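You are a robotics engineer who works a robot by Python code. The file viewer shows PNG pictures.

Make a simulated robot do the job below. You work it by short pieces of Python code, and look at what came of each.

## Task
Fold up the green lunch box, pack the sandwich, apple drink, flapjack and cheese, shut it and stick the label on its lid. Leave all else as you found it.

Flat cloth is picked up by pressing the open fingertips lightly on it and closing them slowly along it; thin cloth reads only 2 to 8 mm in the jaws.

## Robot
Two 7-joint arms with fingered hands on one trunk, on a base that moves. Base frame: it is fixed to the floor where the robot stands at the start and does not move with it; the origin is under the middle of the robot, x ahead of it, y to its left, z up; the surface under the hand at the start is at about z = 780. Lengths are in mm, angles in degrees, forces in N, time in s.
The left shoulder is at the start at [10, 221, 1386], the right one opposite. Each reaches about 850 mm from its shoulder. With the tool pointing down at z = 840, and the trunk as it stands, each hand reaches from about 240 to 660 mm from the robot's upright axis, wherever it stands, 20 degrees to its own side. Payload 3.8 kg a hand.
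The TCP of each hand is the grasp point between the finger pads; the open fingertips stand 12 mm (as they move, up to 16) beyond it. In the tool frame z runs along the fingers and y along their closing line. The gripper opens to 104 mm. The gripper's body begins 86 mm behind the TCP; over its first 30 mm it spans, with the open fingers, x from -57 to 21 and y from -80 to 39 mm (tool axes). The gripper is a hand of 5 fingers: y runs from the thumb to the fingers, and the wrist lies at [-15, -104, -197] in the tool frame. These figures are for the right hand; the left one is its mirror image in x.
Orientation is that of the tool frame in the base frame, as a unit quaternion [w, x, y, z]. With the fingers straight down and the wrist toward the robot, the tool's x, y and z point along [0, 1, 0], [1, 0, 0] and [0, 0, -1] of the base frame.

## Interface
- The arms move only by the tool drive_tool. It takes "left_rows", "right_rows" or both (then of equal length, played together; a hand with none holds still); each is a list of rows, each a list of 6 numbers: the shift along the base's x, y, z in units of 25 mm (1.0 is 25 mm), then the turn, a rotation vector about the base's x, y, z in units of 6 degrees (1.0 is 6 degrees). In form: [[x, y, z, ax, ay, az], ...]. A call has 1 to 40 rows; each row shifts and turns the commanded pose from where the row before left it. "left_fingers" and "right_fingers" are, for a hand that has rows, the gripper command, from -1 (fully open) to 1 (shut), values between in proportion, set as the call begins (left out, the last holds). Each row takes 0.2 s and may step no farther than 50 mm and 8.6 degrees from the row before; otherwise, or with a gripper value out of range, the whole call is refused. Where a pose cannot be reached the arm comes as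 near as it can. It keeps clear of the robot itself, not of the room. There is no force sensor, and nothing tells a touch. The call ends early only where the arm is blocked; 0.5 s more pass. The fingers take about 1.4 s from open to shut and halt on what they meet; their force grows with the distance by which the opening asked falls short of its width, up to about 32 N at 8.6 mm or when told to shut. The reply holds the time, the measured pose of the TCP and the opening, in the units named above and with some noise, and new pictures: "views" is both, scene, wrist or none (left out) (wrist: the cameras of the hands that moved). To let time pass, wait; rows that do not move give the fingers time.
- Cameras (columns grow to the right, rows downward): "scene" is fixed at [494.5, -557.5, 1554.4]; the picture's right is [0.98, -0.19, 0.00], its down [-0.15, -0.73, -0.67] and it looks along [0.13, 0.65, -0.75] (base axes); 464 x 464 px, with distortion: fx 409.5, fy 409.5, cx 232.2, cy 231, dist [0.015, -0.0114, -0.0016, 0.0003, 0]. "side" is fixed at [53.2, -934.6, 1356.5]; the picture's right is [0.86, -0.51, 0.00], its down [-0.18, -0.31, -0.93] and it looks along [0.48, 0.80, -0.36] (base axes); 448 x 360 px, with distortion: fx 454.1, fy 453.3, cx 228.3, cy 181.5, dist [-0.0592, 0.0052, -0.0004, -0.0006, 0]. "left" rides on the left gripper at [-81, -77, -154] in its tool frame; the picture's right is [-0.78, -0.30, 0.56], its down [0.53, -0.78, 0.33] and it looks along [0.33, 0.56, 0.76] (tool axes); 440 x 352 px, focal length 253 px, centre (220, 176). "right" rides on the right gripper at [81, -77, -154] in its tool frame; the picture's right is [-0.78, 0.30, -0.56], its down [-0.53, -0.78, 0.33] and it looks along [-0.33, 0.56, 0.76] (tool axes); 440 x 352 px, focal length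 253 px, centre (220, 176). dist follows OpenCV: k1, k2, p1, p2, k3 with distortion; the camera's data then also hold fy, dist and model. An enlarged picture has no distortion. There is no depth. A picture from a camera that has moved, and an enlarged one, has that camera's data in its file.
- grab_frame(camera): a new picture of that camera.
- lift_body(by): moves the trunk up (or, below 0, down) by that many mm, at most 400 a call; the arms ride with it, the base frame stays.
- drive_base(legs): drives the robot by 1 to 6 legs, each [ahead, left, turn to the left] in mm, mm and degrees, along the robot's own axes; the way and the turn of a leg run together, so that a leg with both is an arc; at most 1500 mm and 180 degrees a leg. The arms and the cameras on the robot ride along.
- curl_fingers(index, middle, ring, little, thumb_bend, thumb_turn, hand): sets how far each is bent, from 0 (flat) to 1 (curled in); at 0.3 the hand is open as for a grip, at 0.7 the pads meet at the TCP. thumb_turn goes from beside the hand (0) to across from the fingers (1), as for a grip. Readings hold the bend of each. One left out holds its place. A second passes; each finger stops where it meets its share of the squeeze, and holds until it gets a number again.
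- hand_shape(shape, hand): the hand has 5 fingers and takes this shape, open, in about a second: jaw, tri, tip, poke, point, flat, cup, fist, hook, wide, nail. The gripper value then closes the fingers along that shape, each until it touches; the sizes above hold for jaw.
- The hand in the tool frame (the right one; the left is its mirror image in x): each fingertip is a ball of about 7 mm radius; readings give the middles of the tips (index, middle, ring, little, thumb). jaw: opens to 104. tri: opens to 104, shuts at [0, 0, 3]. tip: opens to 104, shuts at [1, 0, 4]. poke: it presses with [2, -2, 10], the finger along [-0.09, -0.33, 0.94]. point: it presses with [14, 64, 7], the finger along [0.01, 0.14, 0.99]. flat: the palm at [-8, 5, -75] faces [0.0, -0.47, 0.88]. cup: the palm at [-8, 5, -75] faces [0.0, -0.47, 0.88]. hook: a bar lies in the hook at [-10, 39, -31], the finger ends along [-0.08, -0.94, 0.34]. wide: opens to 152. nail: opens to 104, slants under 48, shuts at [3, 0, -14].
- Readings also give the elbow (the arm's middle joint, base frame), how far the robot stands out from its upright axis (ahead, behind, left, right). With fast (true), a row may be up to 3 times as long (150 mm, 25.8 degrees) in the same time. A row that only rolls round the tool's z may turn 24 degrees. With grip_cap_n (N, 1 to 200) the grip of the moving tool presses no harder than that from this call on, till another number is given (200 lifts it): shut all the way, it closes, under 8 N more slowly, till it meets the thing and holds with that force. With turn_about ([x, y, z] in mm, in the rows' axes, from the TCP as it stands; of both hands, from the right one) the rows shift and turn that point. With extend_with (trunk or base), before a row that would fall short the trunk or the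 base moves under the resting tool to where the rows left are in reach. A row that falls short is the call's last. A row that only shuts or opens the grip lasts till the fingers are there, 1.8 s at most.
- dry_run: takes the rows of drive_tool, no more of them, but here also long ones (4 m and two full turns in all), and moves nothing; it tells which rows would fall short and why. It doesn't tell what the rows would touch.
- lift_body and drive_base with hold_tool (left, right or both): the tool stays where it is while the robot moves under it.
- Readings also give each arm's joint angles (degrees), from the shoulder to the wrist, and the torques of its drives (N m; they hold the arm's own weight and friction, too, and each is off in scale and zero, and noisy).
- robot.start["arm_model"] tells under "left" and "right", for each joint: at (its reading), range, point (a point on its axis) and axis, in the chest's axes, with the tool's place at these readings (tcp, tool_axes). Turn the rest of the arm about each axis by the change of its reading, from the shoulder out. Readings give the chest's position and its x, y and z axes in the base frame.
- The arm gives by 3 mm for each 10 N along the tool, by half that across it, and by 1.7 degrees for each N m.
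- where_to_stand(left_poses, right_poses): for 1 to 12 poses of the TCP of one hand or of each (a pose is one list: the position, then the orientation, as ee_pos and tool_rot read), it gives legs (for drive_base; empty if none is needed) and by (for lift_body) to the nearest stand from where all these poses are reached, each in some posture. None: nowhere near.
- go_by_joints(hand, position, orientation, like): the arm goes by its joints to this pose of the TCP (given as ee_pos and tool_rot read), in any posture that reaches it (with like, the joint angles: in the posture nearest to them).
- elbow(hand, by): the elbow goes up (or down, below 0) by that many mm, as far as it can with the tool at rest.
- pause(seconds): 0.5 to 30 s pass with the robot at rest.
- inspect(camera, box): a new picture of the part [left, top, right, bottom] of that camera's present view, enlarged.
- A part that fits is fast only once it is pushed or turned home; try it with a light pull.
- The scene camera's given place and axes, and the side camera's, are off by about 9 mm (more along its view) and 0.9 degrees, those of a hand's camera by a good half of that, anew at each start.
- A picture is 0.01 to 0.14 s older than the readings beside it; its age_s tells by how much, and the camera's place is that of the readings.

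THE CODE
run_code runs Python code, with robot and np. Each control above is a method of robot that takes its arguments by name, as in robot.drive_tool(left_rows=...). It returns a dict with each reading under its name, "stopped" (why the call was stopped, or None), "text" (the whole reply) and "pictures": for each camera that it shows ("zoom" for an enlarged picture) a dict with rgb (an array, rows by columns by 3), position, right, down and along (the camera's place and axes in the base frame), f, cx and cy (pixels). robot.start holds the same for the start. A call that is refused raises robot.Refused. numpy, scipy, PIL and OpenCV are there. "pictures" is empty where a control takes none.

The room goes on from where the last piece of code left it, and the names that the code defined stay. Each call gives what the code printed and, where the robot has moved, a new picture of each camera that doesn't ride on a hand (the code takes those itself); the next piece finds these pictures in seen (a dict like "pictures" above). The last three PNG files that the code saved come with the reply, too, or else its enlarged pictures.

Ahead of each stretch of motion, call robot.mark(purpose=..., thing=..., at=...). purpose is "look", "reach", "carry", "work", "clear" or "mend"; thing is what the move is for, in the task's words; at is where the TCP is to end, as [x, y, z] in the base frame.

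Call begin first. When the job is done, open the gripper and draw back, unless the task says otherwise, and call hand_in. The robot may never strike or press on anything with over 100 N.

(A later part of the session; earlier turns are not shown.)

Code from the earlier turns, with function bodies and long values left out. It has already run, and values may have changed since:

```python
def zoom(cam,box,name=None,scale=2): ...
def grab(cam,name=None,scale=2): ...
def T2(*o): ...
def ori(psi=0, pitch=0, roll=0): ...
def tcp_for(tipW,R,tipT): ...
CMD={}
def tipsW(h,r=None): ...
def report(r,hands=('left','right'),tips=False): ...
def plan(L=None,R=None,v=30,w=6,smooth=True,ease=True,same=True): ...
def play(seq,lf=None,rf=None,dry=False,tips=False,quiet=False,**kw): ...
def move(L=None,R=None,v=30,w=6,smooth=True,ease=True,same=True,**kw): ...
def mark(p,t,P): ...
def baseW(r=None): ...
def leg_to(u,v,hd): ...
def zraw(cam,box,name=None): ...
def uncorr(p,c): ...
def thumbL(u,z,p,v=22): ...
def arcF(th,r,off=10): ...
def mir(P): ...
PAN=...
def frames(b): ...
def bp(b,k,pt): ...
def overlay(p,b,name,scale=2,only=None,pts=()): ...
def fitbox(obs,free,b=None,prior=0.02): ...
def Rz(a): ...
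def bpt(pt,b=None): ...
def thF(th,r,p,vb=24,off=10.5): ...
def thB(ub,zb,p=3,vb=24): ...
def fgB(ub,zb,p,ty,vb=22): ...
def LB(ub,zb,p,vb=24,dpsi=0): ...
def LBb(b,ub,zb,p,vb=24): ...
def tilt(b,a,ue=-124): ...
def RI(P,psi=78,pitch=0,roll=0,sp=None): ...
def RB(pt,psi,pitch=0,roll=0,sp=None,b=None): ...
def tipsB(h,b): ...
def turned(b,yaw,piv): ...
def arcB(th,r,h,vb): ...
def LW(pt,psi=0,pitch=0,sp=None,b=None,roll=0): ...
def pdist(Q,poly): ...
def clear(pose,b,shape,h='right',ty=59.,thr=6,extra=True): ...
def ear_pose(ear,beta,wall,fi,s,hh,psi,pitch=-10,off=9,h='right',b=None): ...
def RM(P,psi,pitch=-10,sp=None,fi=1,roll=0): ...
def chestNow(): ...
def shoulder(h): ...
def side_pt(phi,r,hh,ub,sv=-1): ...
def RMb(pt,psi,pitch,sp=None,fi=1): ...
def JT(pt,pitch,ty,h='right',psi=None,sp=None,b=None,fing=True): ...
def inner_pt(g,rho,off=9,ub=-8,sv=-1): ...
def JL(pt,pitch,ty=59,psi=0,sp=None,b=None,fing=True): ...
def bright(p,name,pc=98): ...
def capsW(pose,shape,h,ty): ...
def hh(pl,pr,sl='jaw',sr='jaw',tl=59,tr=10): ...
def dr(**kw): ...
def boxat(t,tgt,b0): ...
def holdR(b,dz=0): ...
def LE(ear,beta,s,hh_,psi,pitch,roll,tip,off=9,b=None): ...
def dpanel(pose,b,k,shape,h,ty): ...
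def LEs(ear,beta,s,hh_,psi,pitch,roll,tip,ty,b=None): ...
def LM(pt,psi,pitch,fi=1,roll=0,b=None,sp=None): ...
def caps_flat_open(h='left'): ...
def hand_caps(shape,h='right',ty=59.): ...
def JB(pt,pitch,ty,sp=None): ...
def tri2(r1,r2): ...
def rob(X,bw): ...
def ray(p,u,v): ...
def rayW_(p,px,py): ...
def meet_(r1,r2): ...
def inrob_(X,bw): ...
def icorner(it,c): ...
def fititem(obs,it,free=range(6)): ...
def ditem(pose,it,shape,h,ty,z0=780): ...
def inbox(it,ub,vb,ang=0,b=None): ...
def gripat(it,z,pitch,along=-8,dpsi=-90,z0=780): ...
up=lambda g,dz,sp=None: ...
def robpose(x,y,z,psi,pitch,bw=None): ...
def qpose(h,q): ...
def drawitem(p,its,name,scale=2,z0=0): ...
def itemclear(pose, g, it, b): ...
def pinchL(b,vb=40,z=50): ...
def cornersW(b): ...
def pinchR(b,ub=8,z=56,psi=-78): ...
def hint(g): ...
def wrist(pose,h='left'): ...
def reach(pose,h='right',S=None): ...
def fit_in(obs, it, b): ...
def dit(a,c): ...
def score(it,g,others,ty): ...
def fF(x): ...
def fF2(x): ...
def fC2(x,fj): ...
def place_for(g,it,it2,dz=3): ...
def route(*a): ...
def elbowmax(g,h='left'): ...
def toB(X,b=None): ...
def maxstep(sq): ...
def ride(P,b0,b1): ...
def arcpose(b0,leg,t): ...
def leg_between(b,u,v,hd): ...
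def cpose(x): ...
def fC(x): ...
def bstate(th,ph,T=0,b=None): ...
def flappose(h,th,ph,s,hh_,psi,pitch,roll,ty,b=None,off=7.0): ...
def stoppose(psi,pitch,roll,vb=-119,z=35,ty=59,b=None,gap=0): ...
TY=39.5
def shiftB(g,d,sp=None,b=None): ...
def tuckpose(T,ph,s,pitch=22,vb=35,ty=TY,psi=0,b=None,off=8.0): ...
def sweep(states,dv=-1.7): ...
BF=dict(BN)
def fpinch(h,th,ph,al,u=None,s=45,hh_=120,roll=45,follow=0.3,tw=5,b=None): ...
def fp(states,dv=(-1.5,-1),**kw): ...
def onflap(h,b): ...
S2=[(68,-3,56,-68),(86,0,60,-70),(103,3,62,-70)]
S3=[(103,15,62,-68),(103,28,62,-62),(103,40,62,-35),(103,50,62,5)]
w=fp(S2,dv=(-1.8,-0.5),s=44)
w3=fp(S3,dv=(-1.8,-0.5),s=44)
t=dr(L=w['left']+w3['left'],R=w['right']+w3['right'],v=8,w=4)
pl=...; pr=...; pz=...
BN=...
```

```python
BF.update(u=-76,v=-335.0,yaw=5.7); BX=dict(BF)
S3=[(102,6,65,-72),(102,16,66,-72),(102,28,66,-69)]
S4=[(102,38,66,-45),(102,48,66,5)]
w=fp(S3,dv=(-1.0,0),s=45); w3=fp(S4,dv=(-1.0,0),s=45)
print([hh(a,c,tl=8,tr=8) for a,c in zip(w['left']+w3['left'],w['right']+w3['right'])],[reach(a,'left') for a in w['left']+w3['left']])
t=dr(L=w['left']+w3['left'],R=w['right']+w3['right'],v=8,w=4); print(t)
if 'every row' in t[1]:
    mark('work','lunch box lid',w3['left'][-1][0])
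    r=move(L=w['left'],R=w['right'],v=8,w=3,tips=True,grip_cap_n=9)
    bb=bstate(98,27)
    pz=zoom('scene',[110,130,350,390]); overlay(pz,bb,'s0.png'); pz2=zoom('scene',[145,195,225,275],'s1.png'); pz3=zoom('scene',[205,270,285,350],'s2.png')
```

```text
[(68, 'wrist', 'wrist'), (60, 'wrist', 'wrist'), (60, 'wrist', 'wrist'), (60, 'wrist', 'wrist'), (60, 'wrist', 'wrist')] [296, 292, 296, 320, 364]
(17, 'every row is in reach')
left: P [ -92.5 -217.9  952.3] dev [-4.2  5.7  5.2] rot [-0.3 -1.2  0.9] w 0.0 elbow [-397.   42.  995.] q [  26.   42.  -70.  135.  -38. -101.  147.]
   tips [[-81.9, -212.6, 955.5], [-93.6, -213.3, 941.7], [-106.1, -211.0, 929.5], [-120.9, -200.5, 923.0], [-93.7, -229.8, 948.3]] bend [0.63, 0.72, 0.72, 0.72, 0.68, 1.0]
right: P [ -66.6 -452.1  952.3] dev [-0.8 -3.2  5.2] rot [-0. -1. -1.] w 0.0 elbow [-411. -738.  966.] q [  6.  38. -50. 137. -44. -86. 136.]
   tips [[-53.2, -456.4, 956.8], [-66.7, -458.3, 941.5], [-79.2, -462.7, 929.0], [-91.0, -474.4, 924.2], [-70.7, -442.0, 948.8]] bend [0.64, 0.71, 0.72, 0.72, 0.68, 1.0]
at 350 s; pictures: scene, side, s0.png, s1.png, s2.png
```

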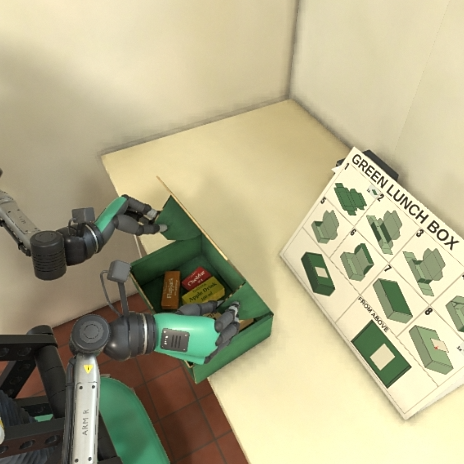

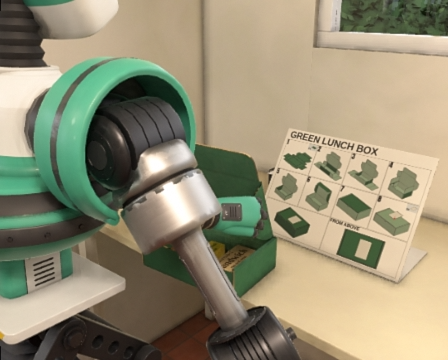

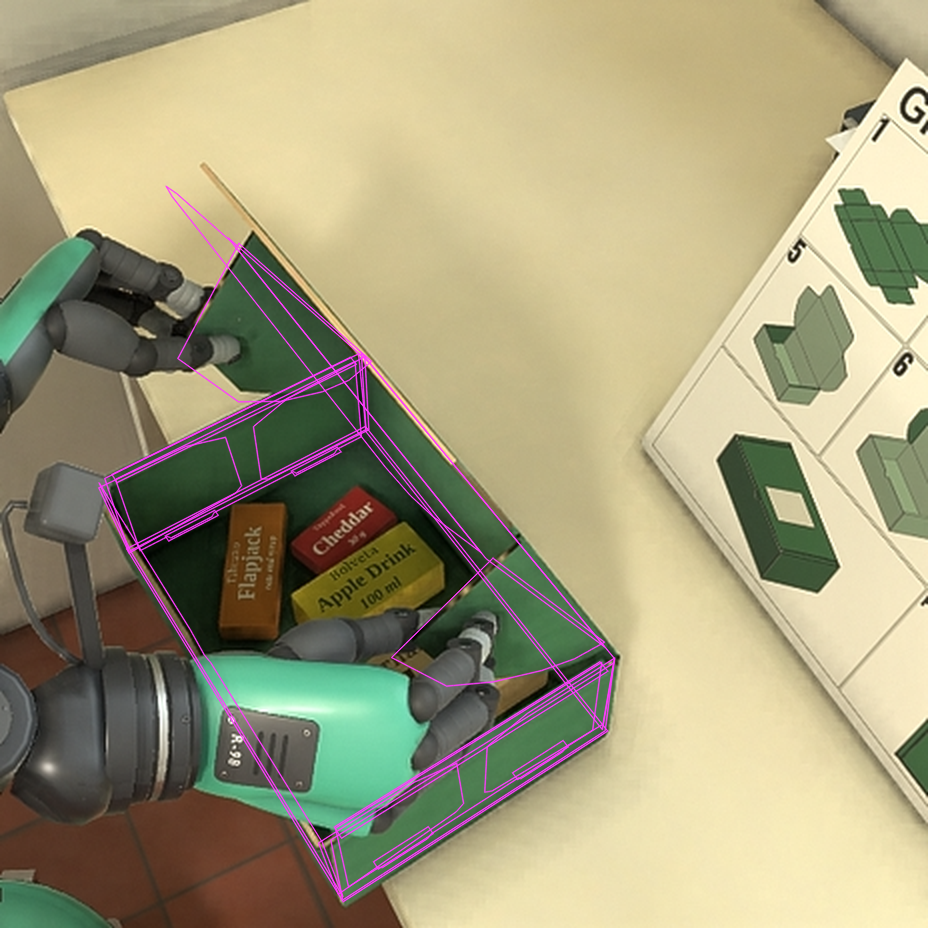

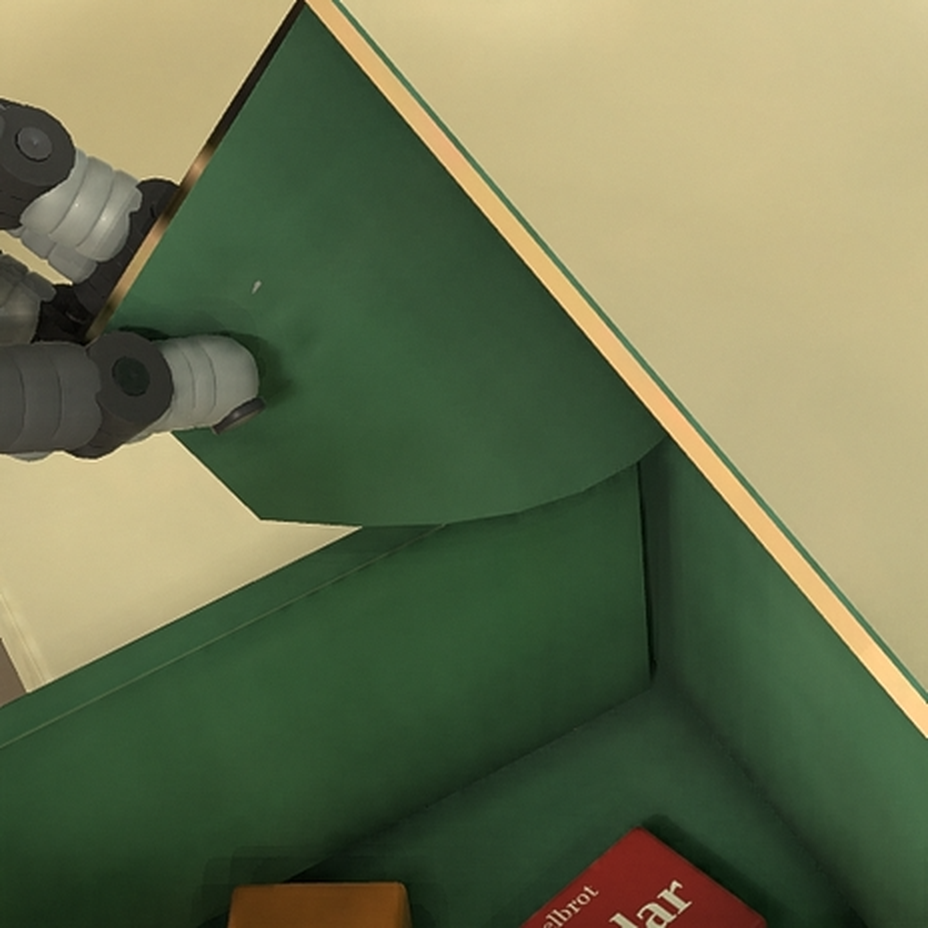

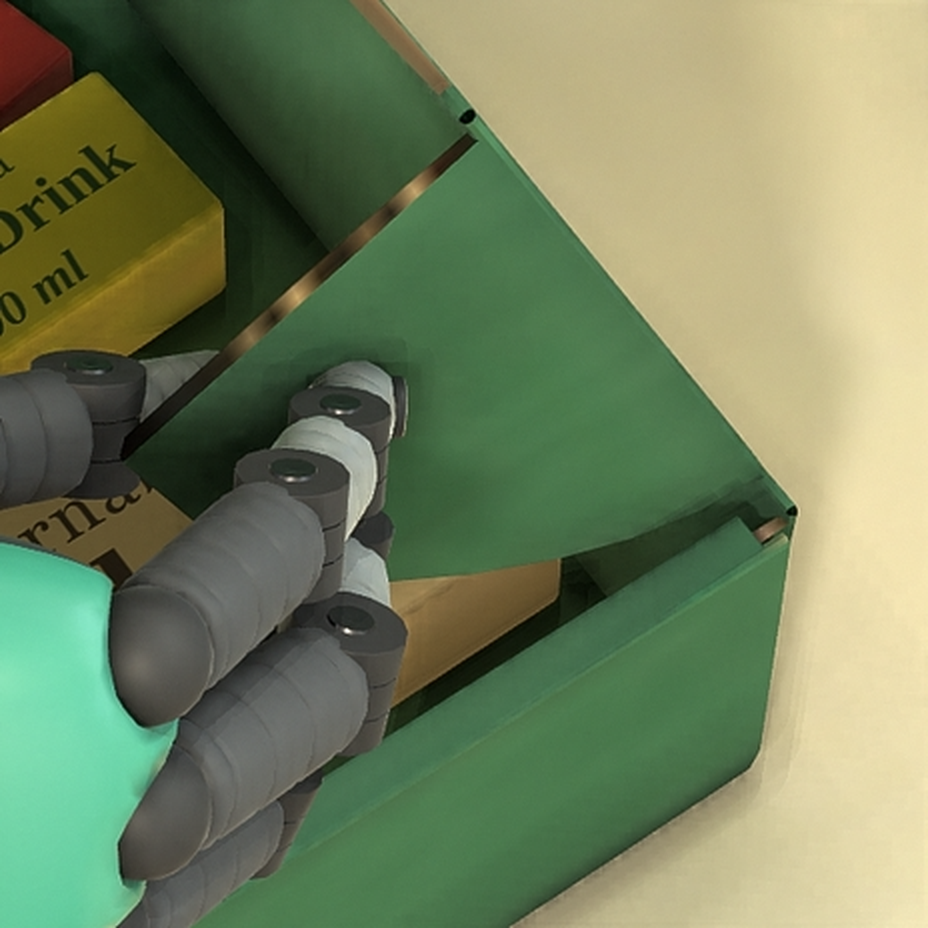

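```python
S4=[(101,38,66,-62),(101,46,66,-35),(101,52,66,8)]
w=fp(S4,dv=(-1.0,0),s=45)
for a,st in zip(w['left'],S4): print(clear(a,bstate(97,st[1]-3,b=dict(BF,u=st[3])),'jaw','left',8.5,thr=10))
t=dr(L=w['left'],R=w['right'],v=10,w=3); print(t)
if 'every row' in t[1]:
    mark('work','lunch box lid',w['left'][-1][0])
    r=move(L=w['left'],R=w['right'],v=10,w=3,tips=True)
    bb=bstate(96,49,b=dict(BF,u=2))
    pz=zoom('scene',[130,150,350,390]); overlay(pz,bb,'s0.png'); pl=grab('left'); overlay(pl,bb,'l0.png'); pr=grab('right'); overlay(pr,bb,'r0.png')
```

```text
i/dL:-7.5 m/dL:-0.6 r/dL:8.3 t/dL:0.0
i/dL:-7.5 m/dL:-0.5 r/dL:8.4 t/dL:0.1
i/dL:-7.5 m/dL:-0.4 r/dL:8.6 l/eFL:9.8 l/oL:6.3 l/sL:5.7 t/dL:0.1
(10, 'every row is in reach')
left: P [ -40.2 -221.   904.8] dev [-2.3  4.5  4.3] rot [-0.3 -1.1  0.8] w 0.0 elbow [-404.   21.  980.] q [ 23.  37. -68. 118. -47. -89. 156.]
   tips [[-31.6, -218.3, 908.8], [-40.6, -217.2, 894.1], [-51.0, -213.7, 880.6], [-64.9, -203.1, 872.4], [-41.5, -232.9, 901.4]] bend [0.65, 0.72, 0.72, 0.72, 0.68, 1.0]
right: P [ -14.8 -454.2  903.8] dev [ 0.6 -1.8  3.3] rot [ 0.  -0.6 -0.6] w 0.0 elbow [-403. -730.  968.] q [  8.  36. -51. 120. -51. -74. 149.]
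   tips [[-3.2, -458.6, 907.2], [-13.1, -458.8, 892.7], [-24.5, -464.6, 879.0], [-35.6, -476.3, 872.8], [-16.5, -444.6, 901.2]] bend [0.65, 0.71, 0.72, 0.72, 0.68, 1.0]
at 353 s; pictures: scene, side, s0.png, l0.png, r0.png
```

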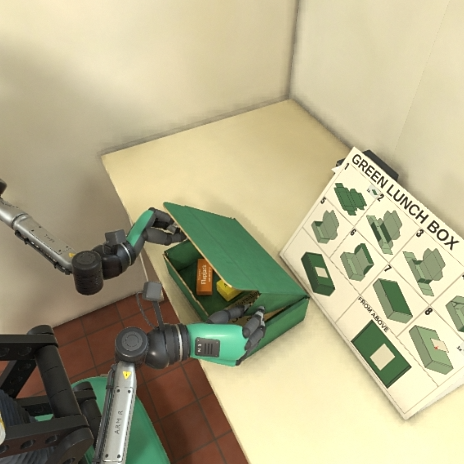

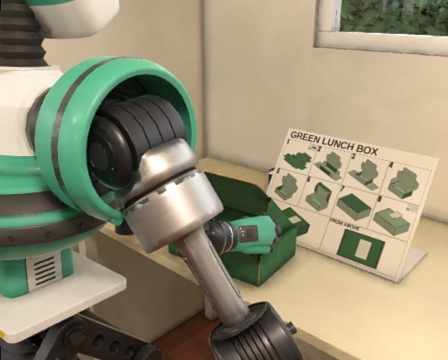

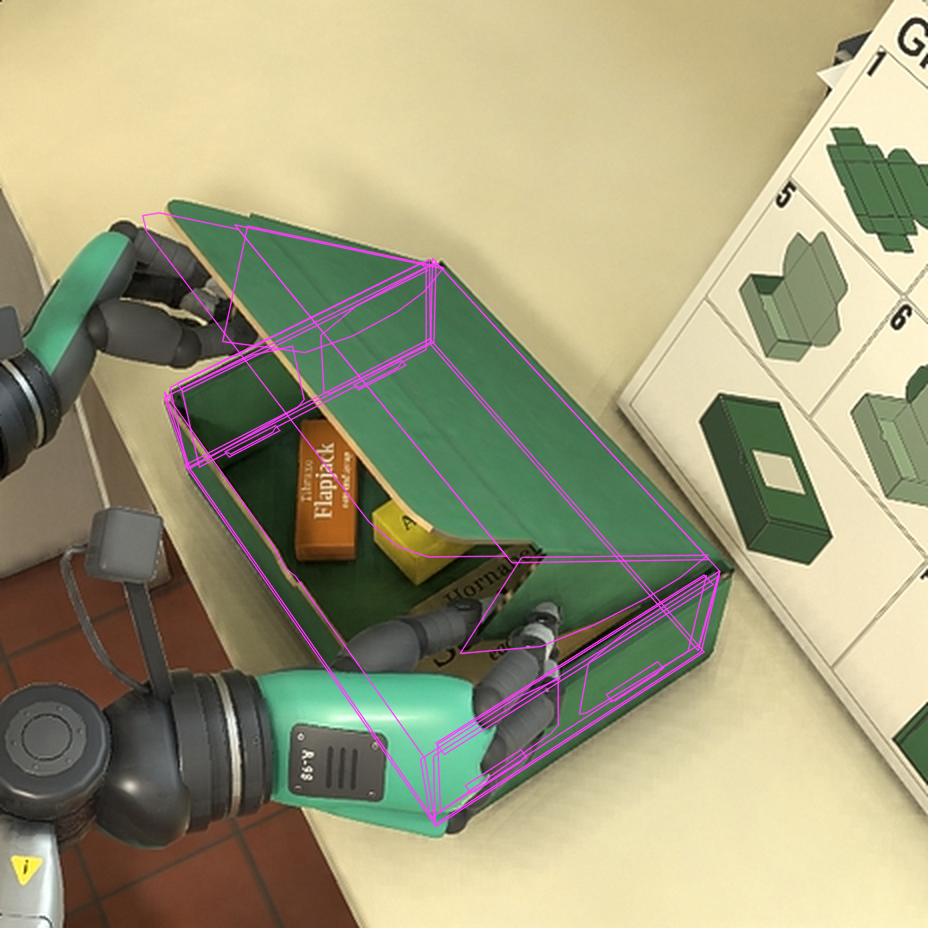

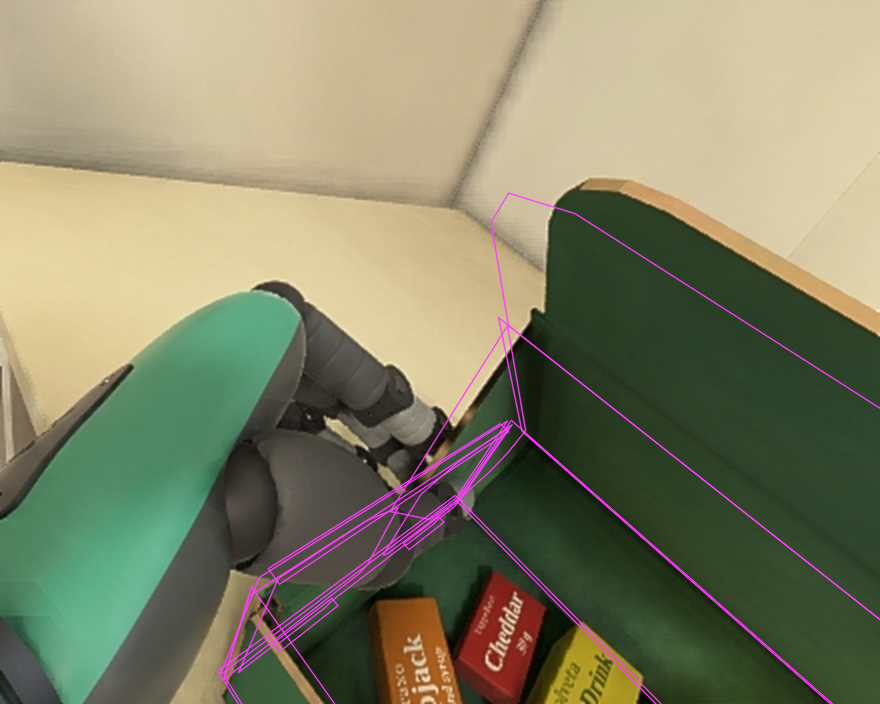

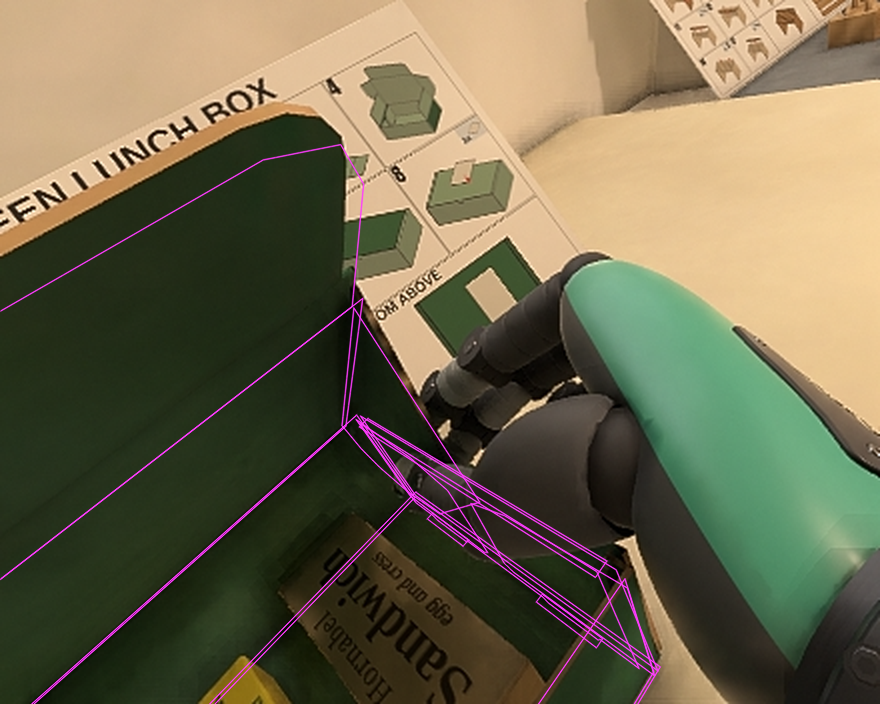

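```python
BN=fitbox([(pz,'oR',(87,-134,-3),712,655),(pz,'oR',(87,-211,-3),728,578),(pz,'F',(-165,131,-1.5),167,404),(pz,'oL',(-87,211,-3),172,390),(pz,'lid',(335,122,-3),251,214),(pz,'lid',(335,-122,-3),541,545),(pz,'lid',(166,-122,-3),722,563),(pz,'lid',(166,122,-3),437,262),(pl,'lid',(335,122,0),534,310),(pr,'lid',(335,-122,0),356,272),(pr,'F',(-165,-131,-1.5),628,548),(pl,'F',(-165,131,-1.5),255,617)],['u','v','yaw','lid','B','F'],bstate(94,45,b=dict(BF,u=4)),prior=0.05)
BN['T']=0; overlay(pz,BN,'s0.png'); overlay(pl,BN,'l0.png'); overlay(pr,BN,'r0.png'); print(BN['lid']+BN['B']-90,onflap('left',BN),onflap('right',BN),cornersW(BN))
```

```text
{'u': 3.4, 'v': -339.7, 'yaw': 7.2, 'lid': 46.7, 'B': 89.1, 'F': 86.7} res [ 1.2  0.2  2.6  0.9 -0.7 -0.4 -1.3  2.5 -1.9  0.4  0.5  1.2 -1.  -3.5  3.1  4.5 -1.5 -0.4 -1.7 -2.2 -0.3  2.8  0.1 -2.3]
45.80000000000001 [[ 40.2 111.6  -5.7]
 [ 56.7 107.7  -9. ]
 [ 72.8 105.4 -14.9]
 [ 86.5 108.6 -28.2]
 [ 54.5 114.9   6.6]] [[ 43.2 111.9   1.9]
 [ 60.5 108.9   1.7]
 [ 78.3 107.9  -3.9]
 [ 90.8 112.5 -15.1]
 [ 56.5 116.   16.5]] [array([ 108., -462.]), array([ -67., -484.]), array([-101., -218.]), array([  74., -196.])]
at 353 s; pictures: s0.png, l0.png, r0.png
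```

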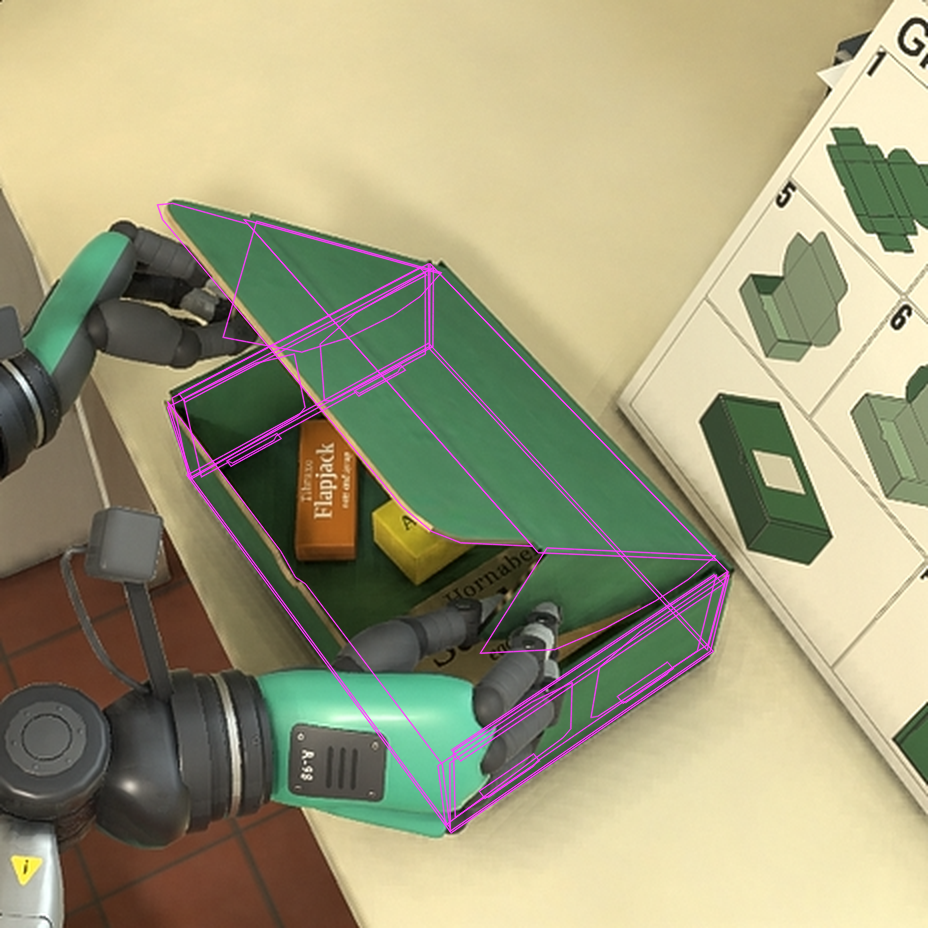

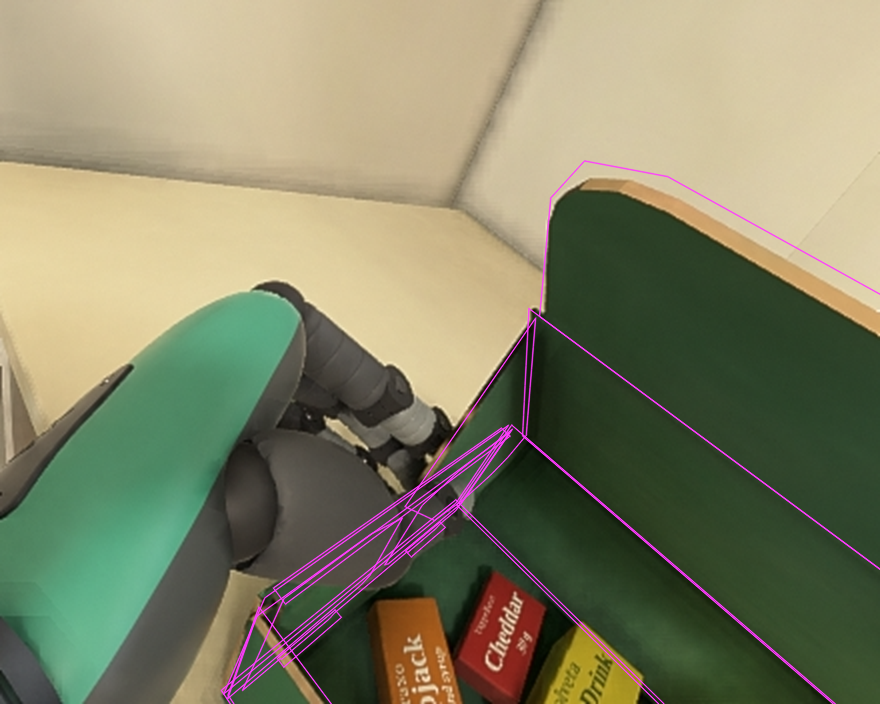

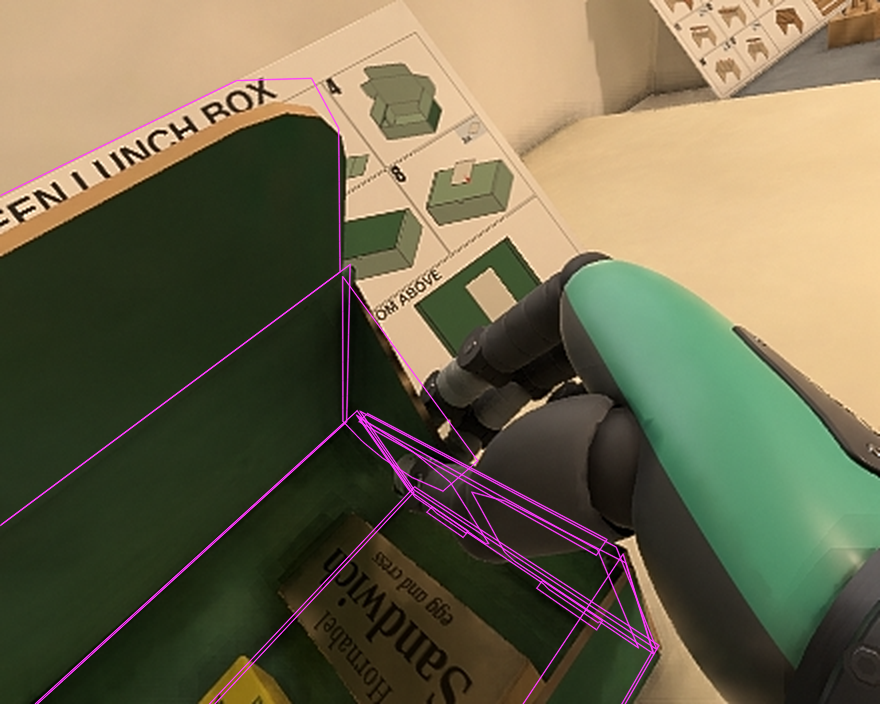

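```python
for o in (((pl,627,187),(pz,168,210)),((pr,272,107),(pz,433,529))):
    X,e=T2(*o); Rk,tk=frames(BN)['T']; print(np.round((X-tk)@Rk,1),e)
mark('clear','lunch box dust flaps',CMD['left'][0]+[-30,40,20])
r=robot.drive_tool(left_rows=[[0]*6],right_rows=[[0]*6],left_fingers=0.25,right_fingers=0.25); report(r,tips=True)
bb=dict(BN,dL=89,dR=89)
pz=zoom('scene',[130,150,350,390]); overlay(pz,bb,'s0.png'); pl=grab('left'); overlay(pl,bb,'l0.png'); pr=grab('right'); overlay(pr,bb,'r0.png')
```

```text
[400.5 104.8  -1.7] [0.9 0.9]
[ 397.6 -107.1   -0.7] [2.8 2.8]
left: P [ -40.6 -224.6  901.4] dev [-2.6  0.9  0.9] rot [ 0.1 -0.2 -0. ] w 38.5 elbow [-400.   20.  981.] q [ 23.  37. -68. 118. -46. -88. 155.]
   tips [[-24.7, -201.9, 910.0], [-31.9, -198.4, 895.0], [-41.2, -192.2, 882.4], [-55.9, -182.3, 874.7], [-47.7, -251.6, 895.8]] bend [0.55, 0.55, 0.55, 0.55, 0.55, 1.0]
right: P [ -15.2 -451.8  900.4] dev [ 0.2  0.6 -0.1] rot [-0.3  0.2  0.1] w 39.9 elbow [-401. -730.  967.] q [  9.  36. -51. 120. -50. -74. 148.]
   tips [[4.8, -472.6, 909.4], [-1.2, -477.0, 894.2], [-10.0, -485.5, 880.9], [-21.7, -496.6, 873.9], [-26.3, -427.1, 894.1]] bend [0.54, 0.55, 0.55, 0.55, 0.55, 1.0]
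at 355 s; pictures: scene, side, s0.png, l0.png, r0.png
```

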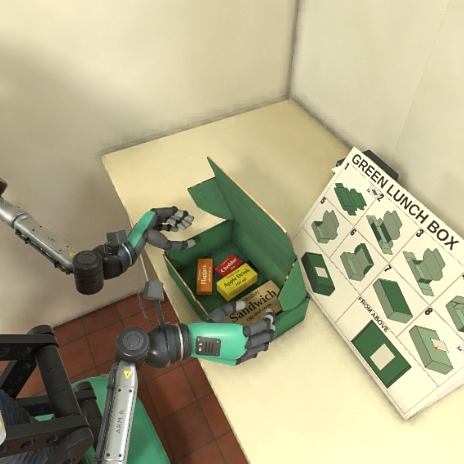

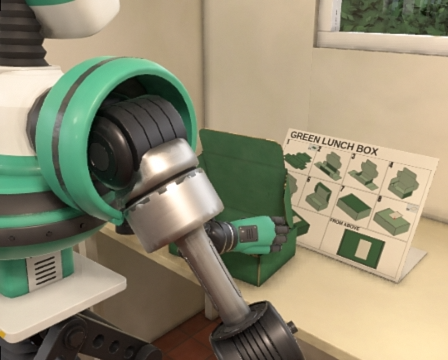

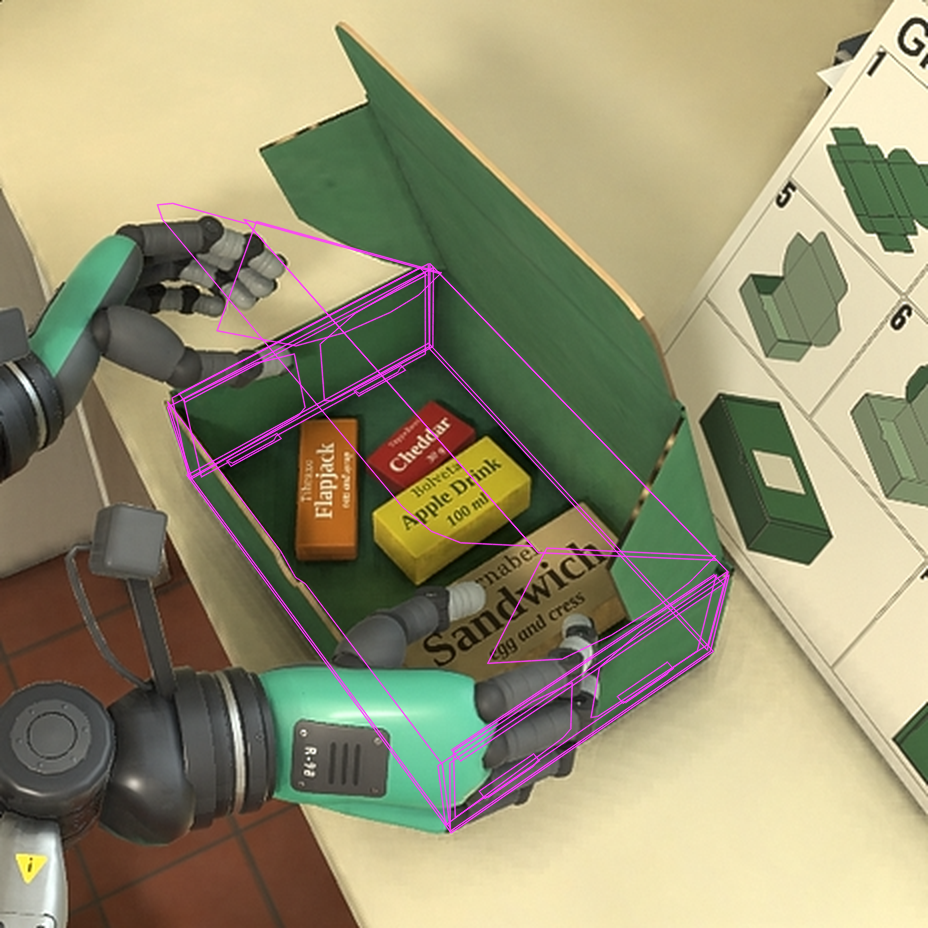

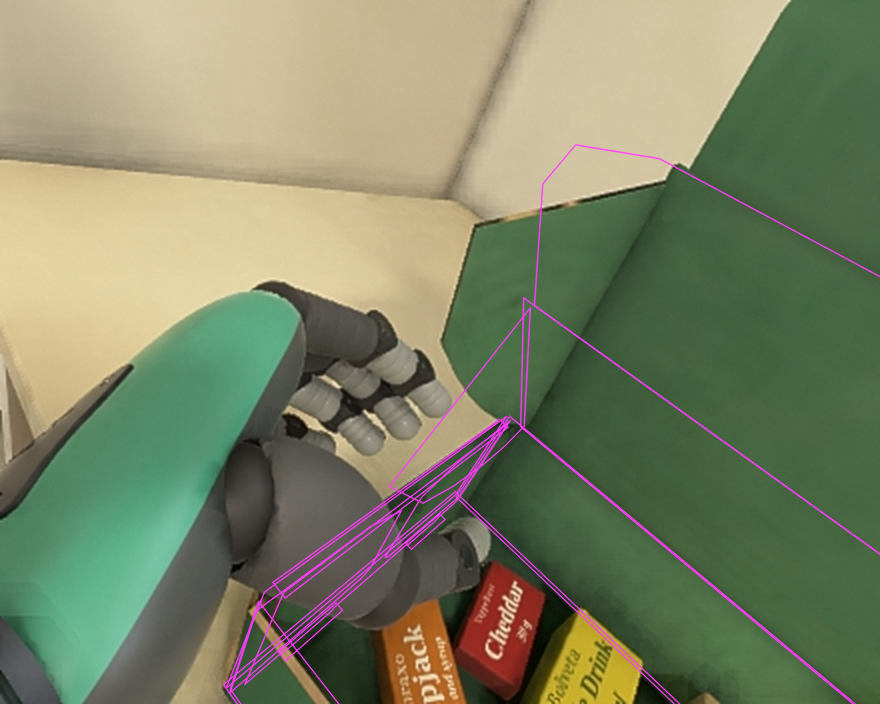

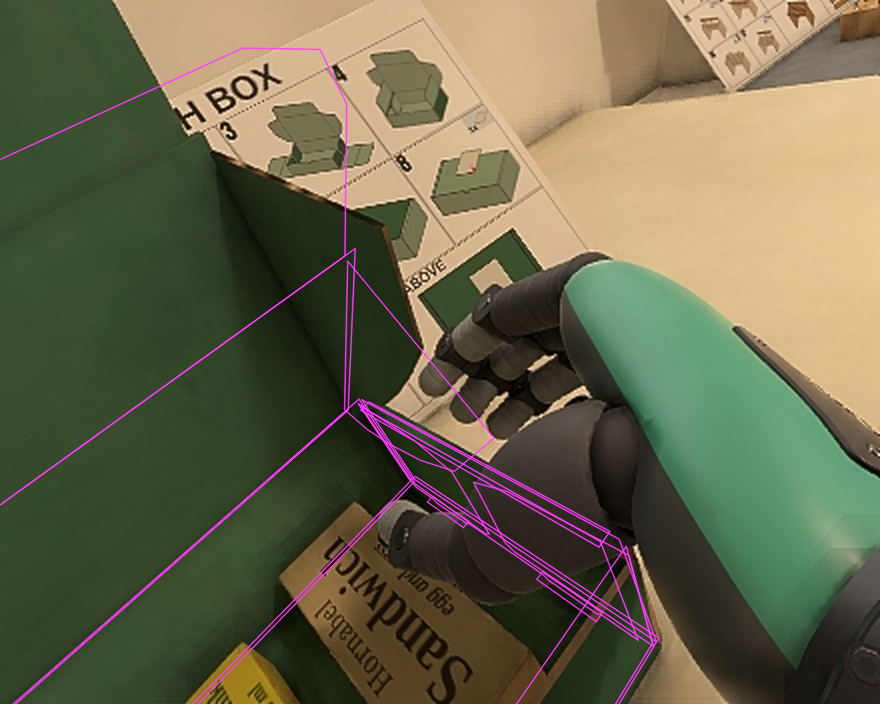

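```python
PAN['T']=(PAN['T'][0],PAN['T'][1],PAN['T'][2],[(335,-118),(382,-118),(395,-114),(400,-105),(400,105),(395,114),(382,118),(335,118)])
BN=fitbox([(pz,'oR',(87,-134,-3),712,655),(pz,'oR',(87,-211,-3),728,578),(pz,'F',(-165,131,-1.5),167,404),(pz,'oL',(-87,211,-3),172,390),(pz,'lid',(335,122,0),366,94),(pz,'lid',(335,-122,-3),684,407),(pz,'dL',(304,191,0),261,151),(pz,'dL',(240,191,0),300,219),(pz,'dR',(304,-191,-3),614,565),(pz,'T',(400,105,-1.5),345,24),(pz,'T',(400,-105,-1.5),641,320),
 (pl,'lid',(335,122,0),677,165),(pl,'dL',(304,191,0),476,226),(pl,'dL',(240,191,0),443,341),(pr,'lid',(335,-122,0),202,134),(pr,'dR',(304,-191,0),384,225),(pr,'dR',(240,-191,0),420,343),(pr,'F',(-165,-131,-1.5),629,546),(pl,'F',(-165,131,-1.5),252,609)],['u','v','yaw','lid','dL','dR','T'],dict(BN,lid=12,dL=55,dR=55),prior=0.01)
overlay(pz,BN,'s0.png'); overlay(pl,BN,'l0.png'); overlay(pr,BN,'r0.png')
```

```text
{'u': 4.1, 'v': -340.4, 'yaw': 6.7, 'lid': 17.2, 'dL': 53.0, 'dR': 71.1, 'T': 1.6} res [ 1.8  1.5  3.2  2.1  0.7 -1.1  0.2  1.7 -0.7  1.   1.3 -0.4 -1.9 -0.  -2.9 -0.3 -0.7  2.9  0.3  2.5 -2.5 -5.1 -0.1 -0.   0.8 -0.7 -0.6  0.5 -2.4 -2.5 -2.2
 -2.3  0.   1.2  0.9  1.1  2.4 -2.6]
at 355 s; pictures: s0.png, l0.png, r0.png
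```

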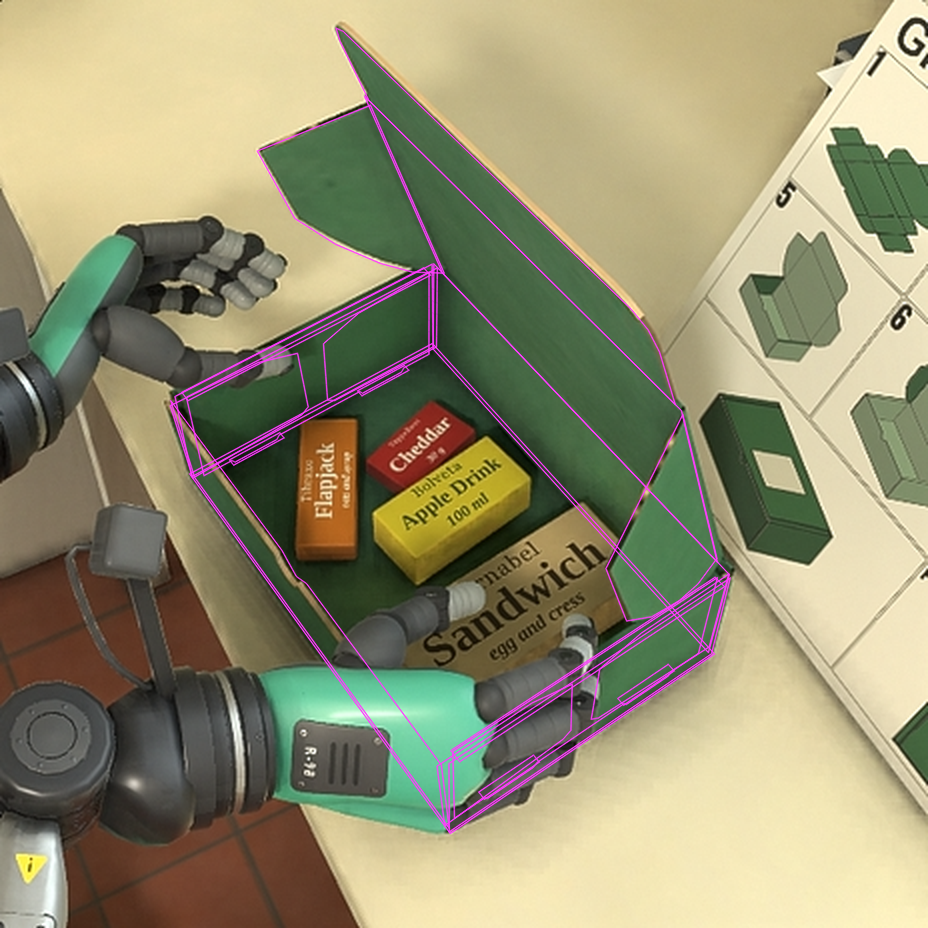

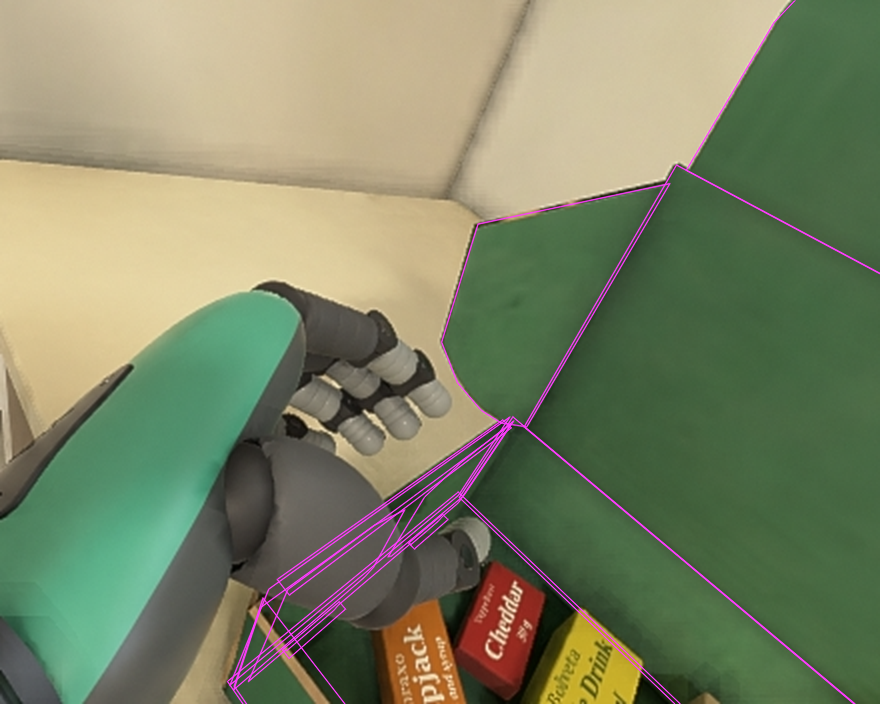

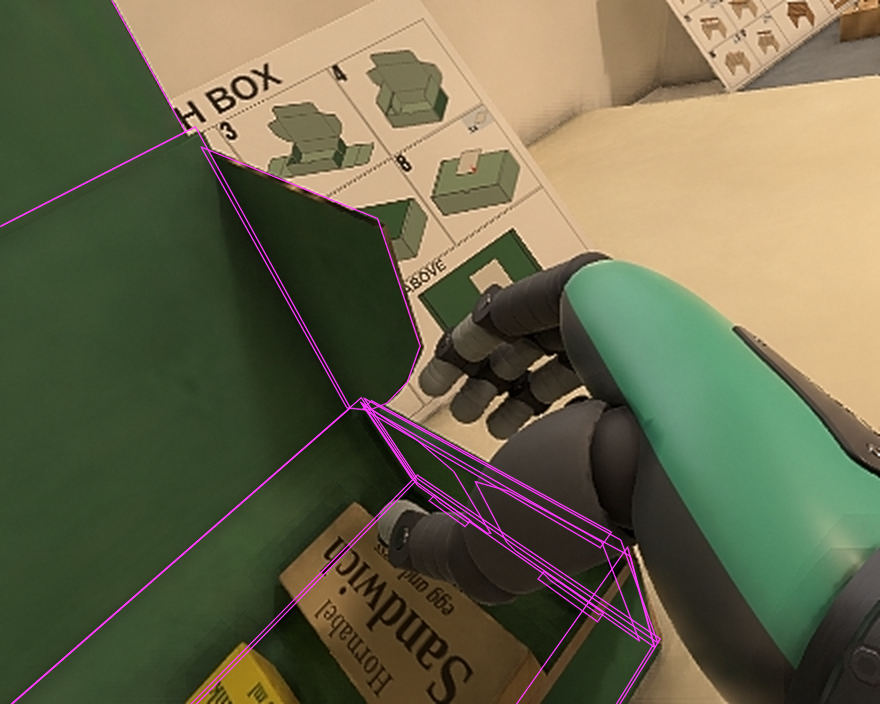

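```python
BF=dict(BN); BF.update(u=4.0,v=-339.5,yaw=6.6,B=88.5); BF['lid']=16.3+1.5; BX=dict(BF); BN=dict(BF)
def tuckpose(T,ph,s,pitch=22,vb=5,ty=TY,psi=0,roll=-25,b=None,off=8.0):
    bb=bstate(89,ph,T,b=b); X=bp(bb,'T',(335+s,vb,-3-off)); R=ori(psi+bb['yaw'],pitch,roll)
    return (tcp_for(X,R,[0,-ty,2.5]),R),bb
for al,fo in ((60,0.3),(50,0.3),(60,0.6)):
    gr,_=fpinch('right',90,47,al,s=49,hh_=116,roll=50,follow=fo)
    for T_,s in ((0,54),(30,51),(60,48),(75,46),(90,45),(100,44)):
        g,bb=tuckpose(T_,47,s); print(al,fo,T_,np.round(toB(g[0])),reach(g,'left'),hh(g,gr,tl=TY,tr=8.5),'R/T',np.round(dpanel(gr,bb,'T','jaw','right',8.5)[0],1),dpanel(gr,bb,'T','jaw','right',8.5)[1],'L',clear(g,bb,'jaw','left',TY,thr=14))
    print(clear(gr,bstate(90,47),'jaw','right',8.5,thr=10))
```

```text
60 0.3 0 [-31.  12. 252.] 312 (91, 't', 'cam') R/T 48.3 i L t/T:-0.5
60 0.3 30 [-46.  12. 228.] 305 (81, 't', 'cam') R/T 41.1 t L t/T:-0.5
60 0.3 60 [-47.  12. 203.] 312 (74, 'cam', 'cam') R/T 13.3 t L t/T:-0.5
60 0.3 75 [-42.  12. 191.] 319 (65, 'cam', 'cam') R/T 4.2 t L r/lid:11.0 l/lid:12.1 t/T:-0.5
60 0.3 90 [-36.  12. 181.] 328 (58, 'cam', 'cam') R/T 1.6 t L m/lid:11.8 r/lid:8.0 l/lid:9.1 t/T:-0.5
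60 0.3 100 [-30.  12. 176.] 334 (55, 'cam', 'cam') R/T -1.7 t L m/lid:11.8 r/lid:8.0 l/lid:9.1 t/T:-0.5
i/dR:-4.3 m/dR:2.4 t/dR:-3.3
50 0.3 0 [-31.  12. 252.] 312 (109, 't', 'cam') R/T 47.0 i L t/T:-0.5
50 0.3 30 [-46.  12. 228.] 305 (100, 't', 'cam') R/T 43.4 t L t/T:-0.5
50 0.3 60 [-47.  12. 203.] 312 (87, 'cam', 'cam') R/T 17.5 t L t/T:-0.5
50 0.3 75 [-42.  12. 191.] 319 (79, 'cam', 'cam') R/T 7.5 t L r/lid:11.0 l/lid:12.1 t/T:-0.5
50 0.3 90 [-36.  12. 181.] 328 (73, 'cam', 'cam') R/T 5.3 t L m/lid:11.8 r/lid:8.0 l/lid:9.1 t/T:-0.5
50 0.3 100 [-30.  12. 176.] 334 (70, 'cam', 'cam') R/T 2.5 t L m/lid:11.8 r/lid:8.0 l/lid:9.1 t/T:-0.5
i/dR:-5.7 m/dR:2.4 t/dR:-4.4
60 0.6 0 [-31.  12. 252.] 312 (119, 't', 'cam') R/T 50.9 i L t/T:-0.5
60 0.6 30 [-46.  12. 228.] 305 (102, 't', 'cam') R/T 50.6 i L t/T:-0.5
60 0.6 60 [-47.  12. 203.] 312 (95, 't', 'cam') R/T 33.2 t L t/T:-0.5
60 0.6 75 [-42.  12. 191.] 319 (96, 't', 't') R/T 21.3 t L r/lid:11.0 l/lid:12.1 t/T:-0.5
60 0.6 90 [-36.  12. 181.] 328 (91, 'cam', 'cam') R/T 14.5 t L m/lid:11.8 r/lid:8.0 l/lid:9.1 t/T:-0.5
60 0.6 100 [-30.  12. 176.] 334 (88, 'cam', 'cam') R/T 8.4 t L m/lid:11.8 r/lid:8.0 l/lid:9.1 t/T:-0.5
i/dR:-4.3 m/dR:2.4 t/dR:-3.3
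at 355 s; pictures: none, as the robot has not moved
```

```python
TYH=26.5
def RP(th,ph,al,u=None,dv=0): g,bb=fpinch('right',th,ph,al,u=u,s=49,hh_=117,roll=50,follow=0.6); return shiftB(g,(0,dv,0))
def LP(th,ph,al,u=None,dv=0,gap=0):
    g,bb=fpinch('left',th,ph,al,u=u,s=49,hh_=119,roll=50,follow=0.5)
    g=(g[0]-g[1][:,1]*(TYH-8.5),g[1]); Rk,tk=frames(bb)['dL']; n=-Rk[:,2]
    g=(g[0]+n*15,g[1])
    for _ in range(6):
        d=min(pdist((X-tk)@Rk,PAN['dL'][3]).min()-r for nm,X,r in capsW(g,'jaw','left',TYH) if nm in 'imr'); g=(g[0]-n*(d-gap),g[1])
    return shiftB(g,(0,dv,0))
PH0=16.3
gr0=RP(71,PH0,58); gl0=LP(53,PH0,48,gap=5)
def backz(g,d,sp=None): t=(g[0]-g[1][:,2]*d,g[1]); return t+(sp,) if sp else t
wl=[shiftB(backz(gl0,42),(0,6,-22)),gl0]; wr=[shiftB(backz(gr0,40),(0,0,-18)),gr0]
sq=plan(L=wl,R=wr,v=18)
for a,c in zip(sq['left'],sq['right']): print(np.round(toB(a[0])),clear(a,BN,'jaw','left',TYH,thr=8),'|',np.round(toB(c[0])),clear(c,BN,'jaw','right',TYH,thr=8))
SL=[(75,16,56),(100,17,60),(101,30,60),(101,40,60),(97,50,60)]; SR=[(86,16,62),(100,17,64),(101,30,64),(100,40,63),(94,50,61)]
wl2=[LP(*a) for a in SL]; wr2=[RP(*a) for a in SR]
for a,c,s_ in zip(wl2,wr2,SL): bb=bstate(s_[0],s_[1]); print(hh(a,c,tl=TYH,tr=8.5),reach(a,'left'),reach(c,'right'),clear(a,bb,'jaw','left',TYH,thr=9),'|',clear(c,bb,'jaw','right',8.5,thr=9))
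print(dr(L=wl+wl2,R=wr+wr2,v=15,w=5))
```

```text
[-27. 129. 127.]  | [ -33. -118.  127.] 
[-25. 145. 143.]  | [ -33. -131.  143.] 
[-24. 159. 159.] i/dL:8.0 | [ -32. -143.  159.] 
[-22. 167. 171.]  | [ -29. -150.  171.] 
[-21. 172. 179.]  | [ -25. -154.  178.] 
[-20. 173. 182.]  | [ -20. -156.  181.] 
[-12. 166. 181.]  | [ -11. -152.  181.] 
[  1. 154. 181.] i/dL:7.6 | [   2. -144.  180.] 
[  7. 145. 180.] i/dL:5.0 m/dL:6.4 | [  10. -139.  178.] 
(135, 'cam', 'cam') 326 334 i/dL:-0.0 m/dL:4.5 | i/dR:-7.5 m/dR:-7.5 r/dR:-3.6 t/dR:7.3
(88, 'wrist', 'wrist') 339 340 i/dL:-0.0 m/dL:8.4 | i/dR:-5.2 m/dR:2.6 t/dR:-3.9
(86, 'wrist', 'wrist') 347 349 i/dL:0.0 m/dL:8.8 | i/dR:-5.4 m/dR:2.8 t/dR:-4.0
(92, 'wrist', 'wrist') 365 367 i/dL:0.0 | i/dR:-4.8 m/dR:3.7 t/dR:-4.9
(105, 'cam', 'cam') 389 393 i/dL:-0.0 m/dL:8.3 | i/dR:-2.7 m/dR:5.4 r/sR:8.7 l/oR:8.6 t/dR:-6.4
(18, 'every row is in reach')
at 355 s; pictures: scene, side
```

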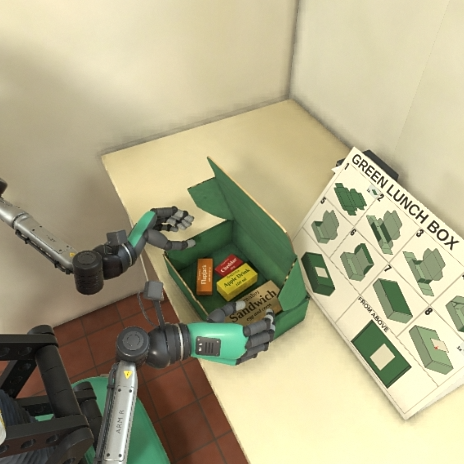

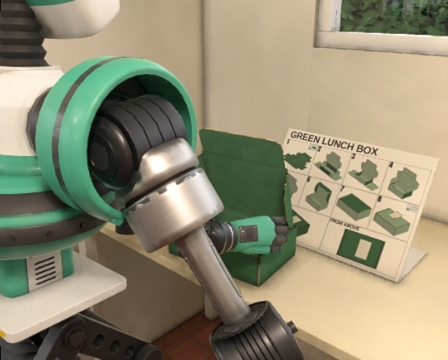

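```python
mark('mend','lunch box dust flaps',gr0[0])
r=play(sq,tips=True)
print(onflap('left',BN),onflap('right',BN))
pl=grab('left'); overlay(pl,BN,'l0.png'); pr=grab('right'); overlay(pr,BN,'r0.png')
```

```text
left: P [  -5.3 -192.7  963.5] dev [0.1 1.4 0.3] rot [-0.1 -0.1 -0.1] w 37.9 elbow [-394.   93. 1053.] q [ 33.  55. -60. 130. -18. -70. 141.]
   tips [[17.4, -176.1, 970.3], [9.8, -169.8, 956.6], [1.1, -160.3, 945.6], [-10.9, -146.1, 940.4], [-20.6, -216.1, 958.2]] bend [0.55, 0.55, 0.55, 0.55, 0.55, 1.0]
right: P [  30.8 -475.3  962.4] dev [1.3 1.6 1.3] rot [-0.1 -0.1 -0.2] w 38.5 elbow [-362. -771. 1008.] q [ 18.  47. -43. 127. -23. -68. 134.]
   tips [[52.2, -490.2, 969.9], [47.7, -498.5, 955.6], [39.1, -508.7, 943.6], [28.6, -521.6, 938.1], [15.7, -452.7, 956.4]] bend [0.55, 0.55, 0.55, 0.55, 0.55, 1.0]
[[ 42.6 122.1 -16.4]
 [ 55.3 110.8 -15.9]
 [ 69.8 102.4 -18. ]
 [ 88.2 100.3 -23.5]
 [ 56.5 122.3  38.3]] [[ 35.2 122.  -23.1]
 [ 46.3 109.9 -27.4]
 [ 61.3 101.  -32. ]
 [ 77.4  99.1 -38.8]
 [ 54.3 118.1  27.3]]
at 357 s; pictures: scene, side, l0.png, r0.png
```

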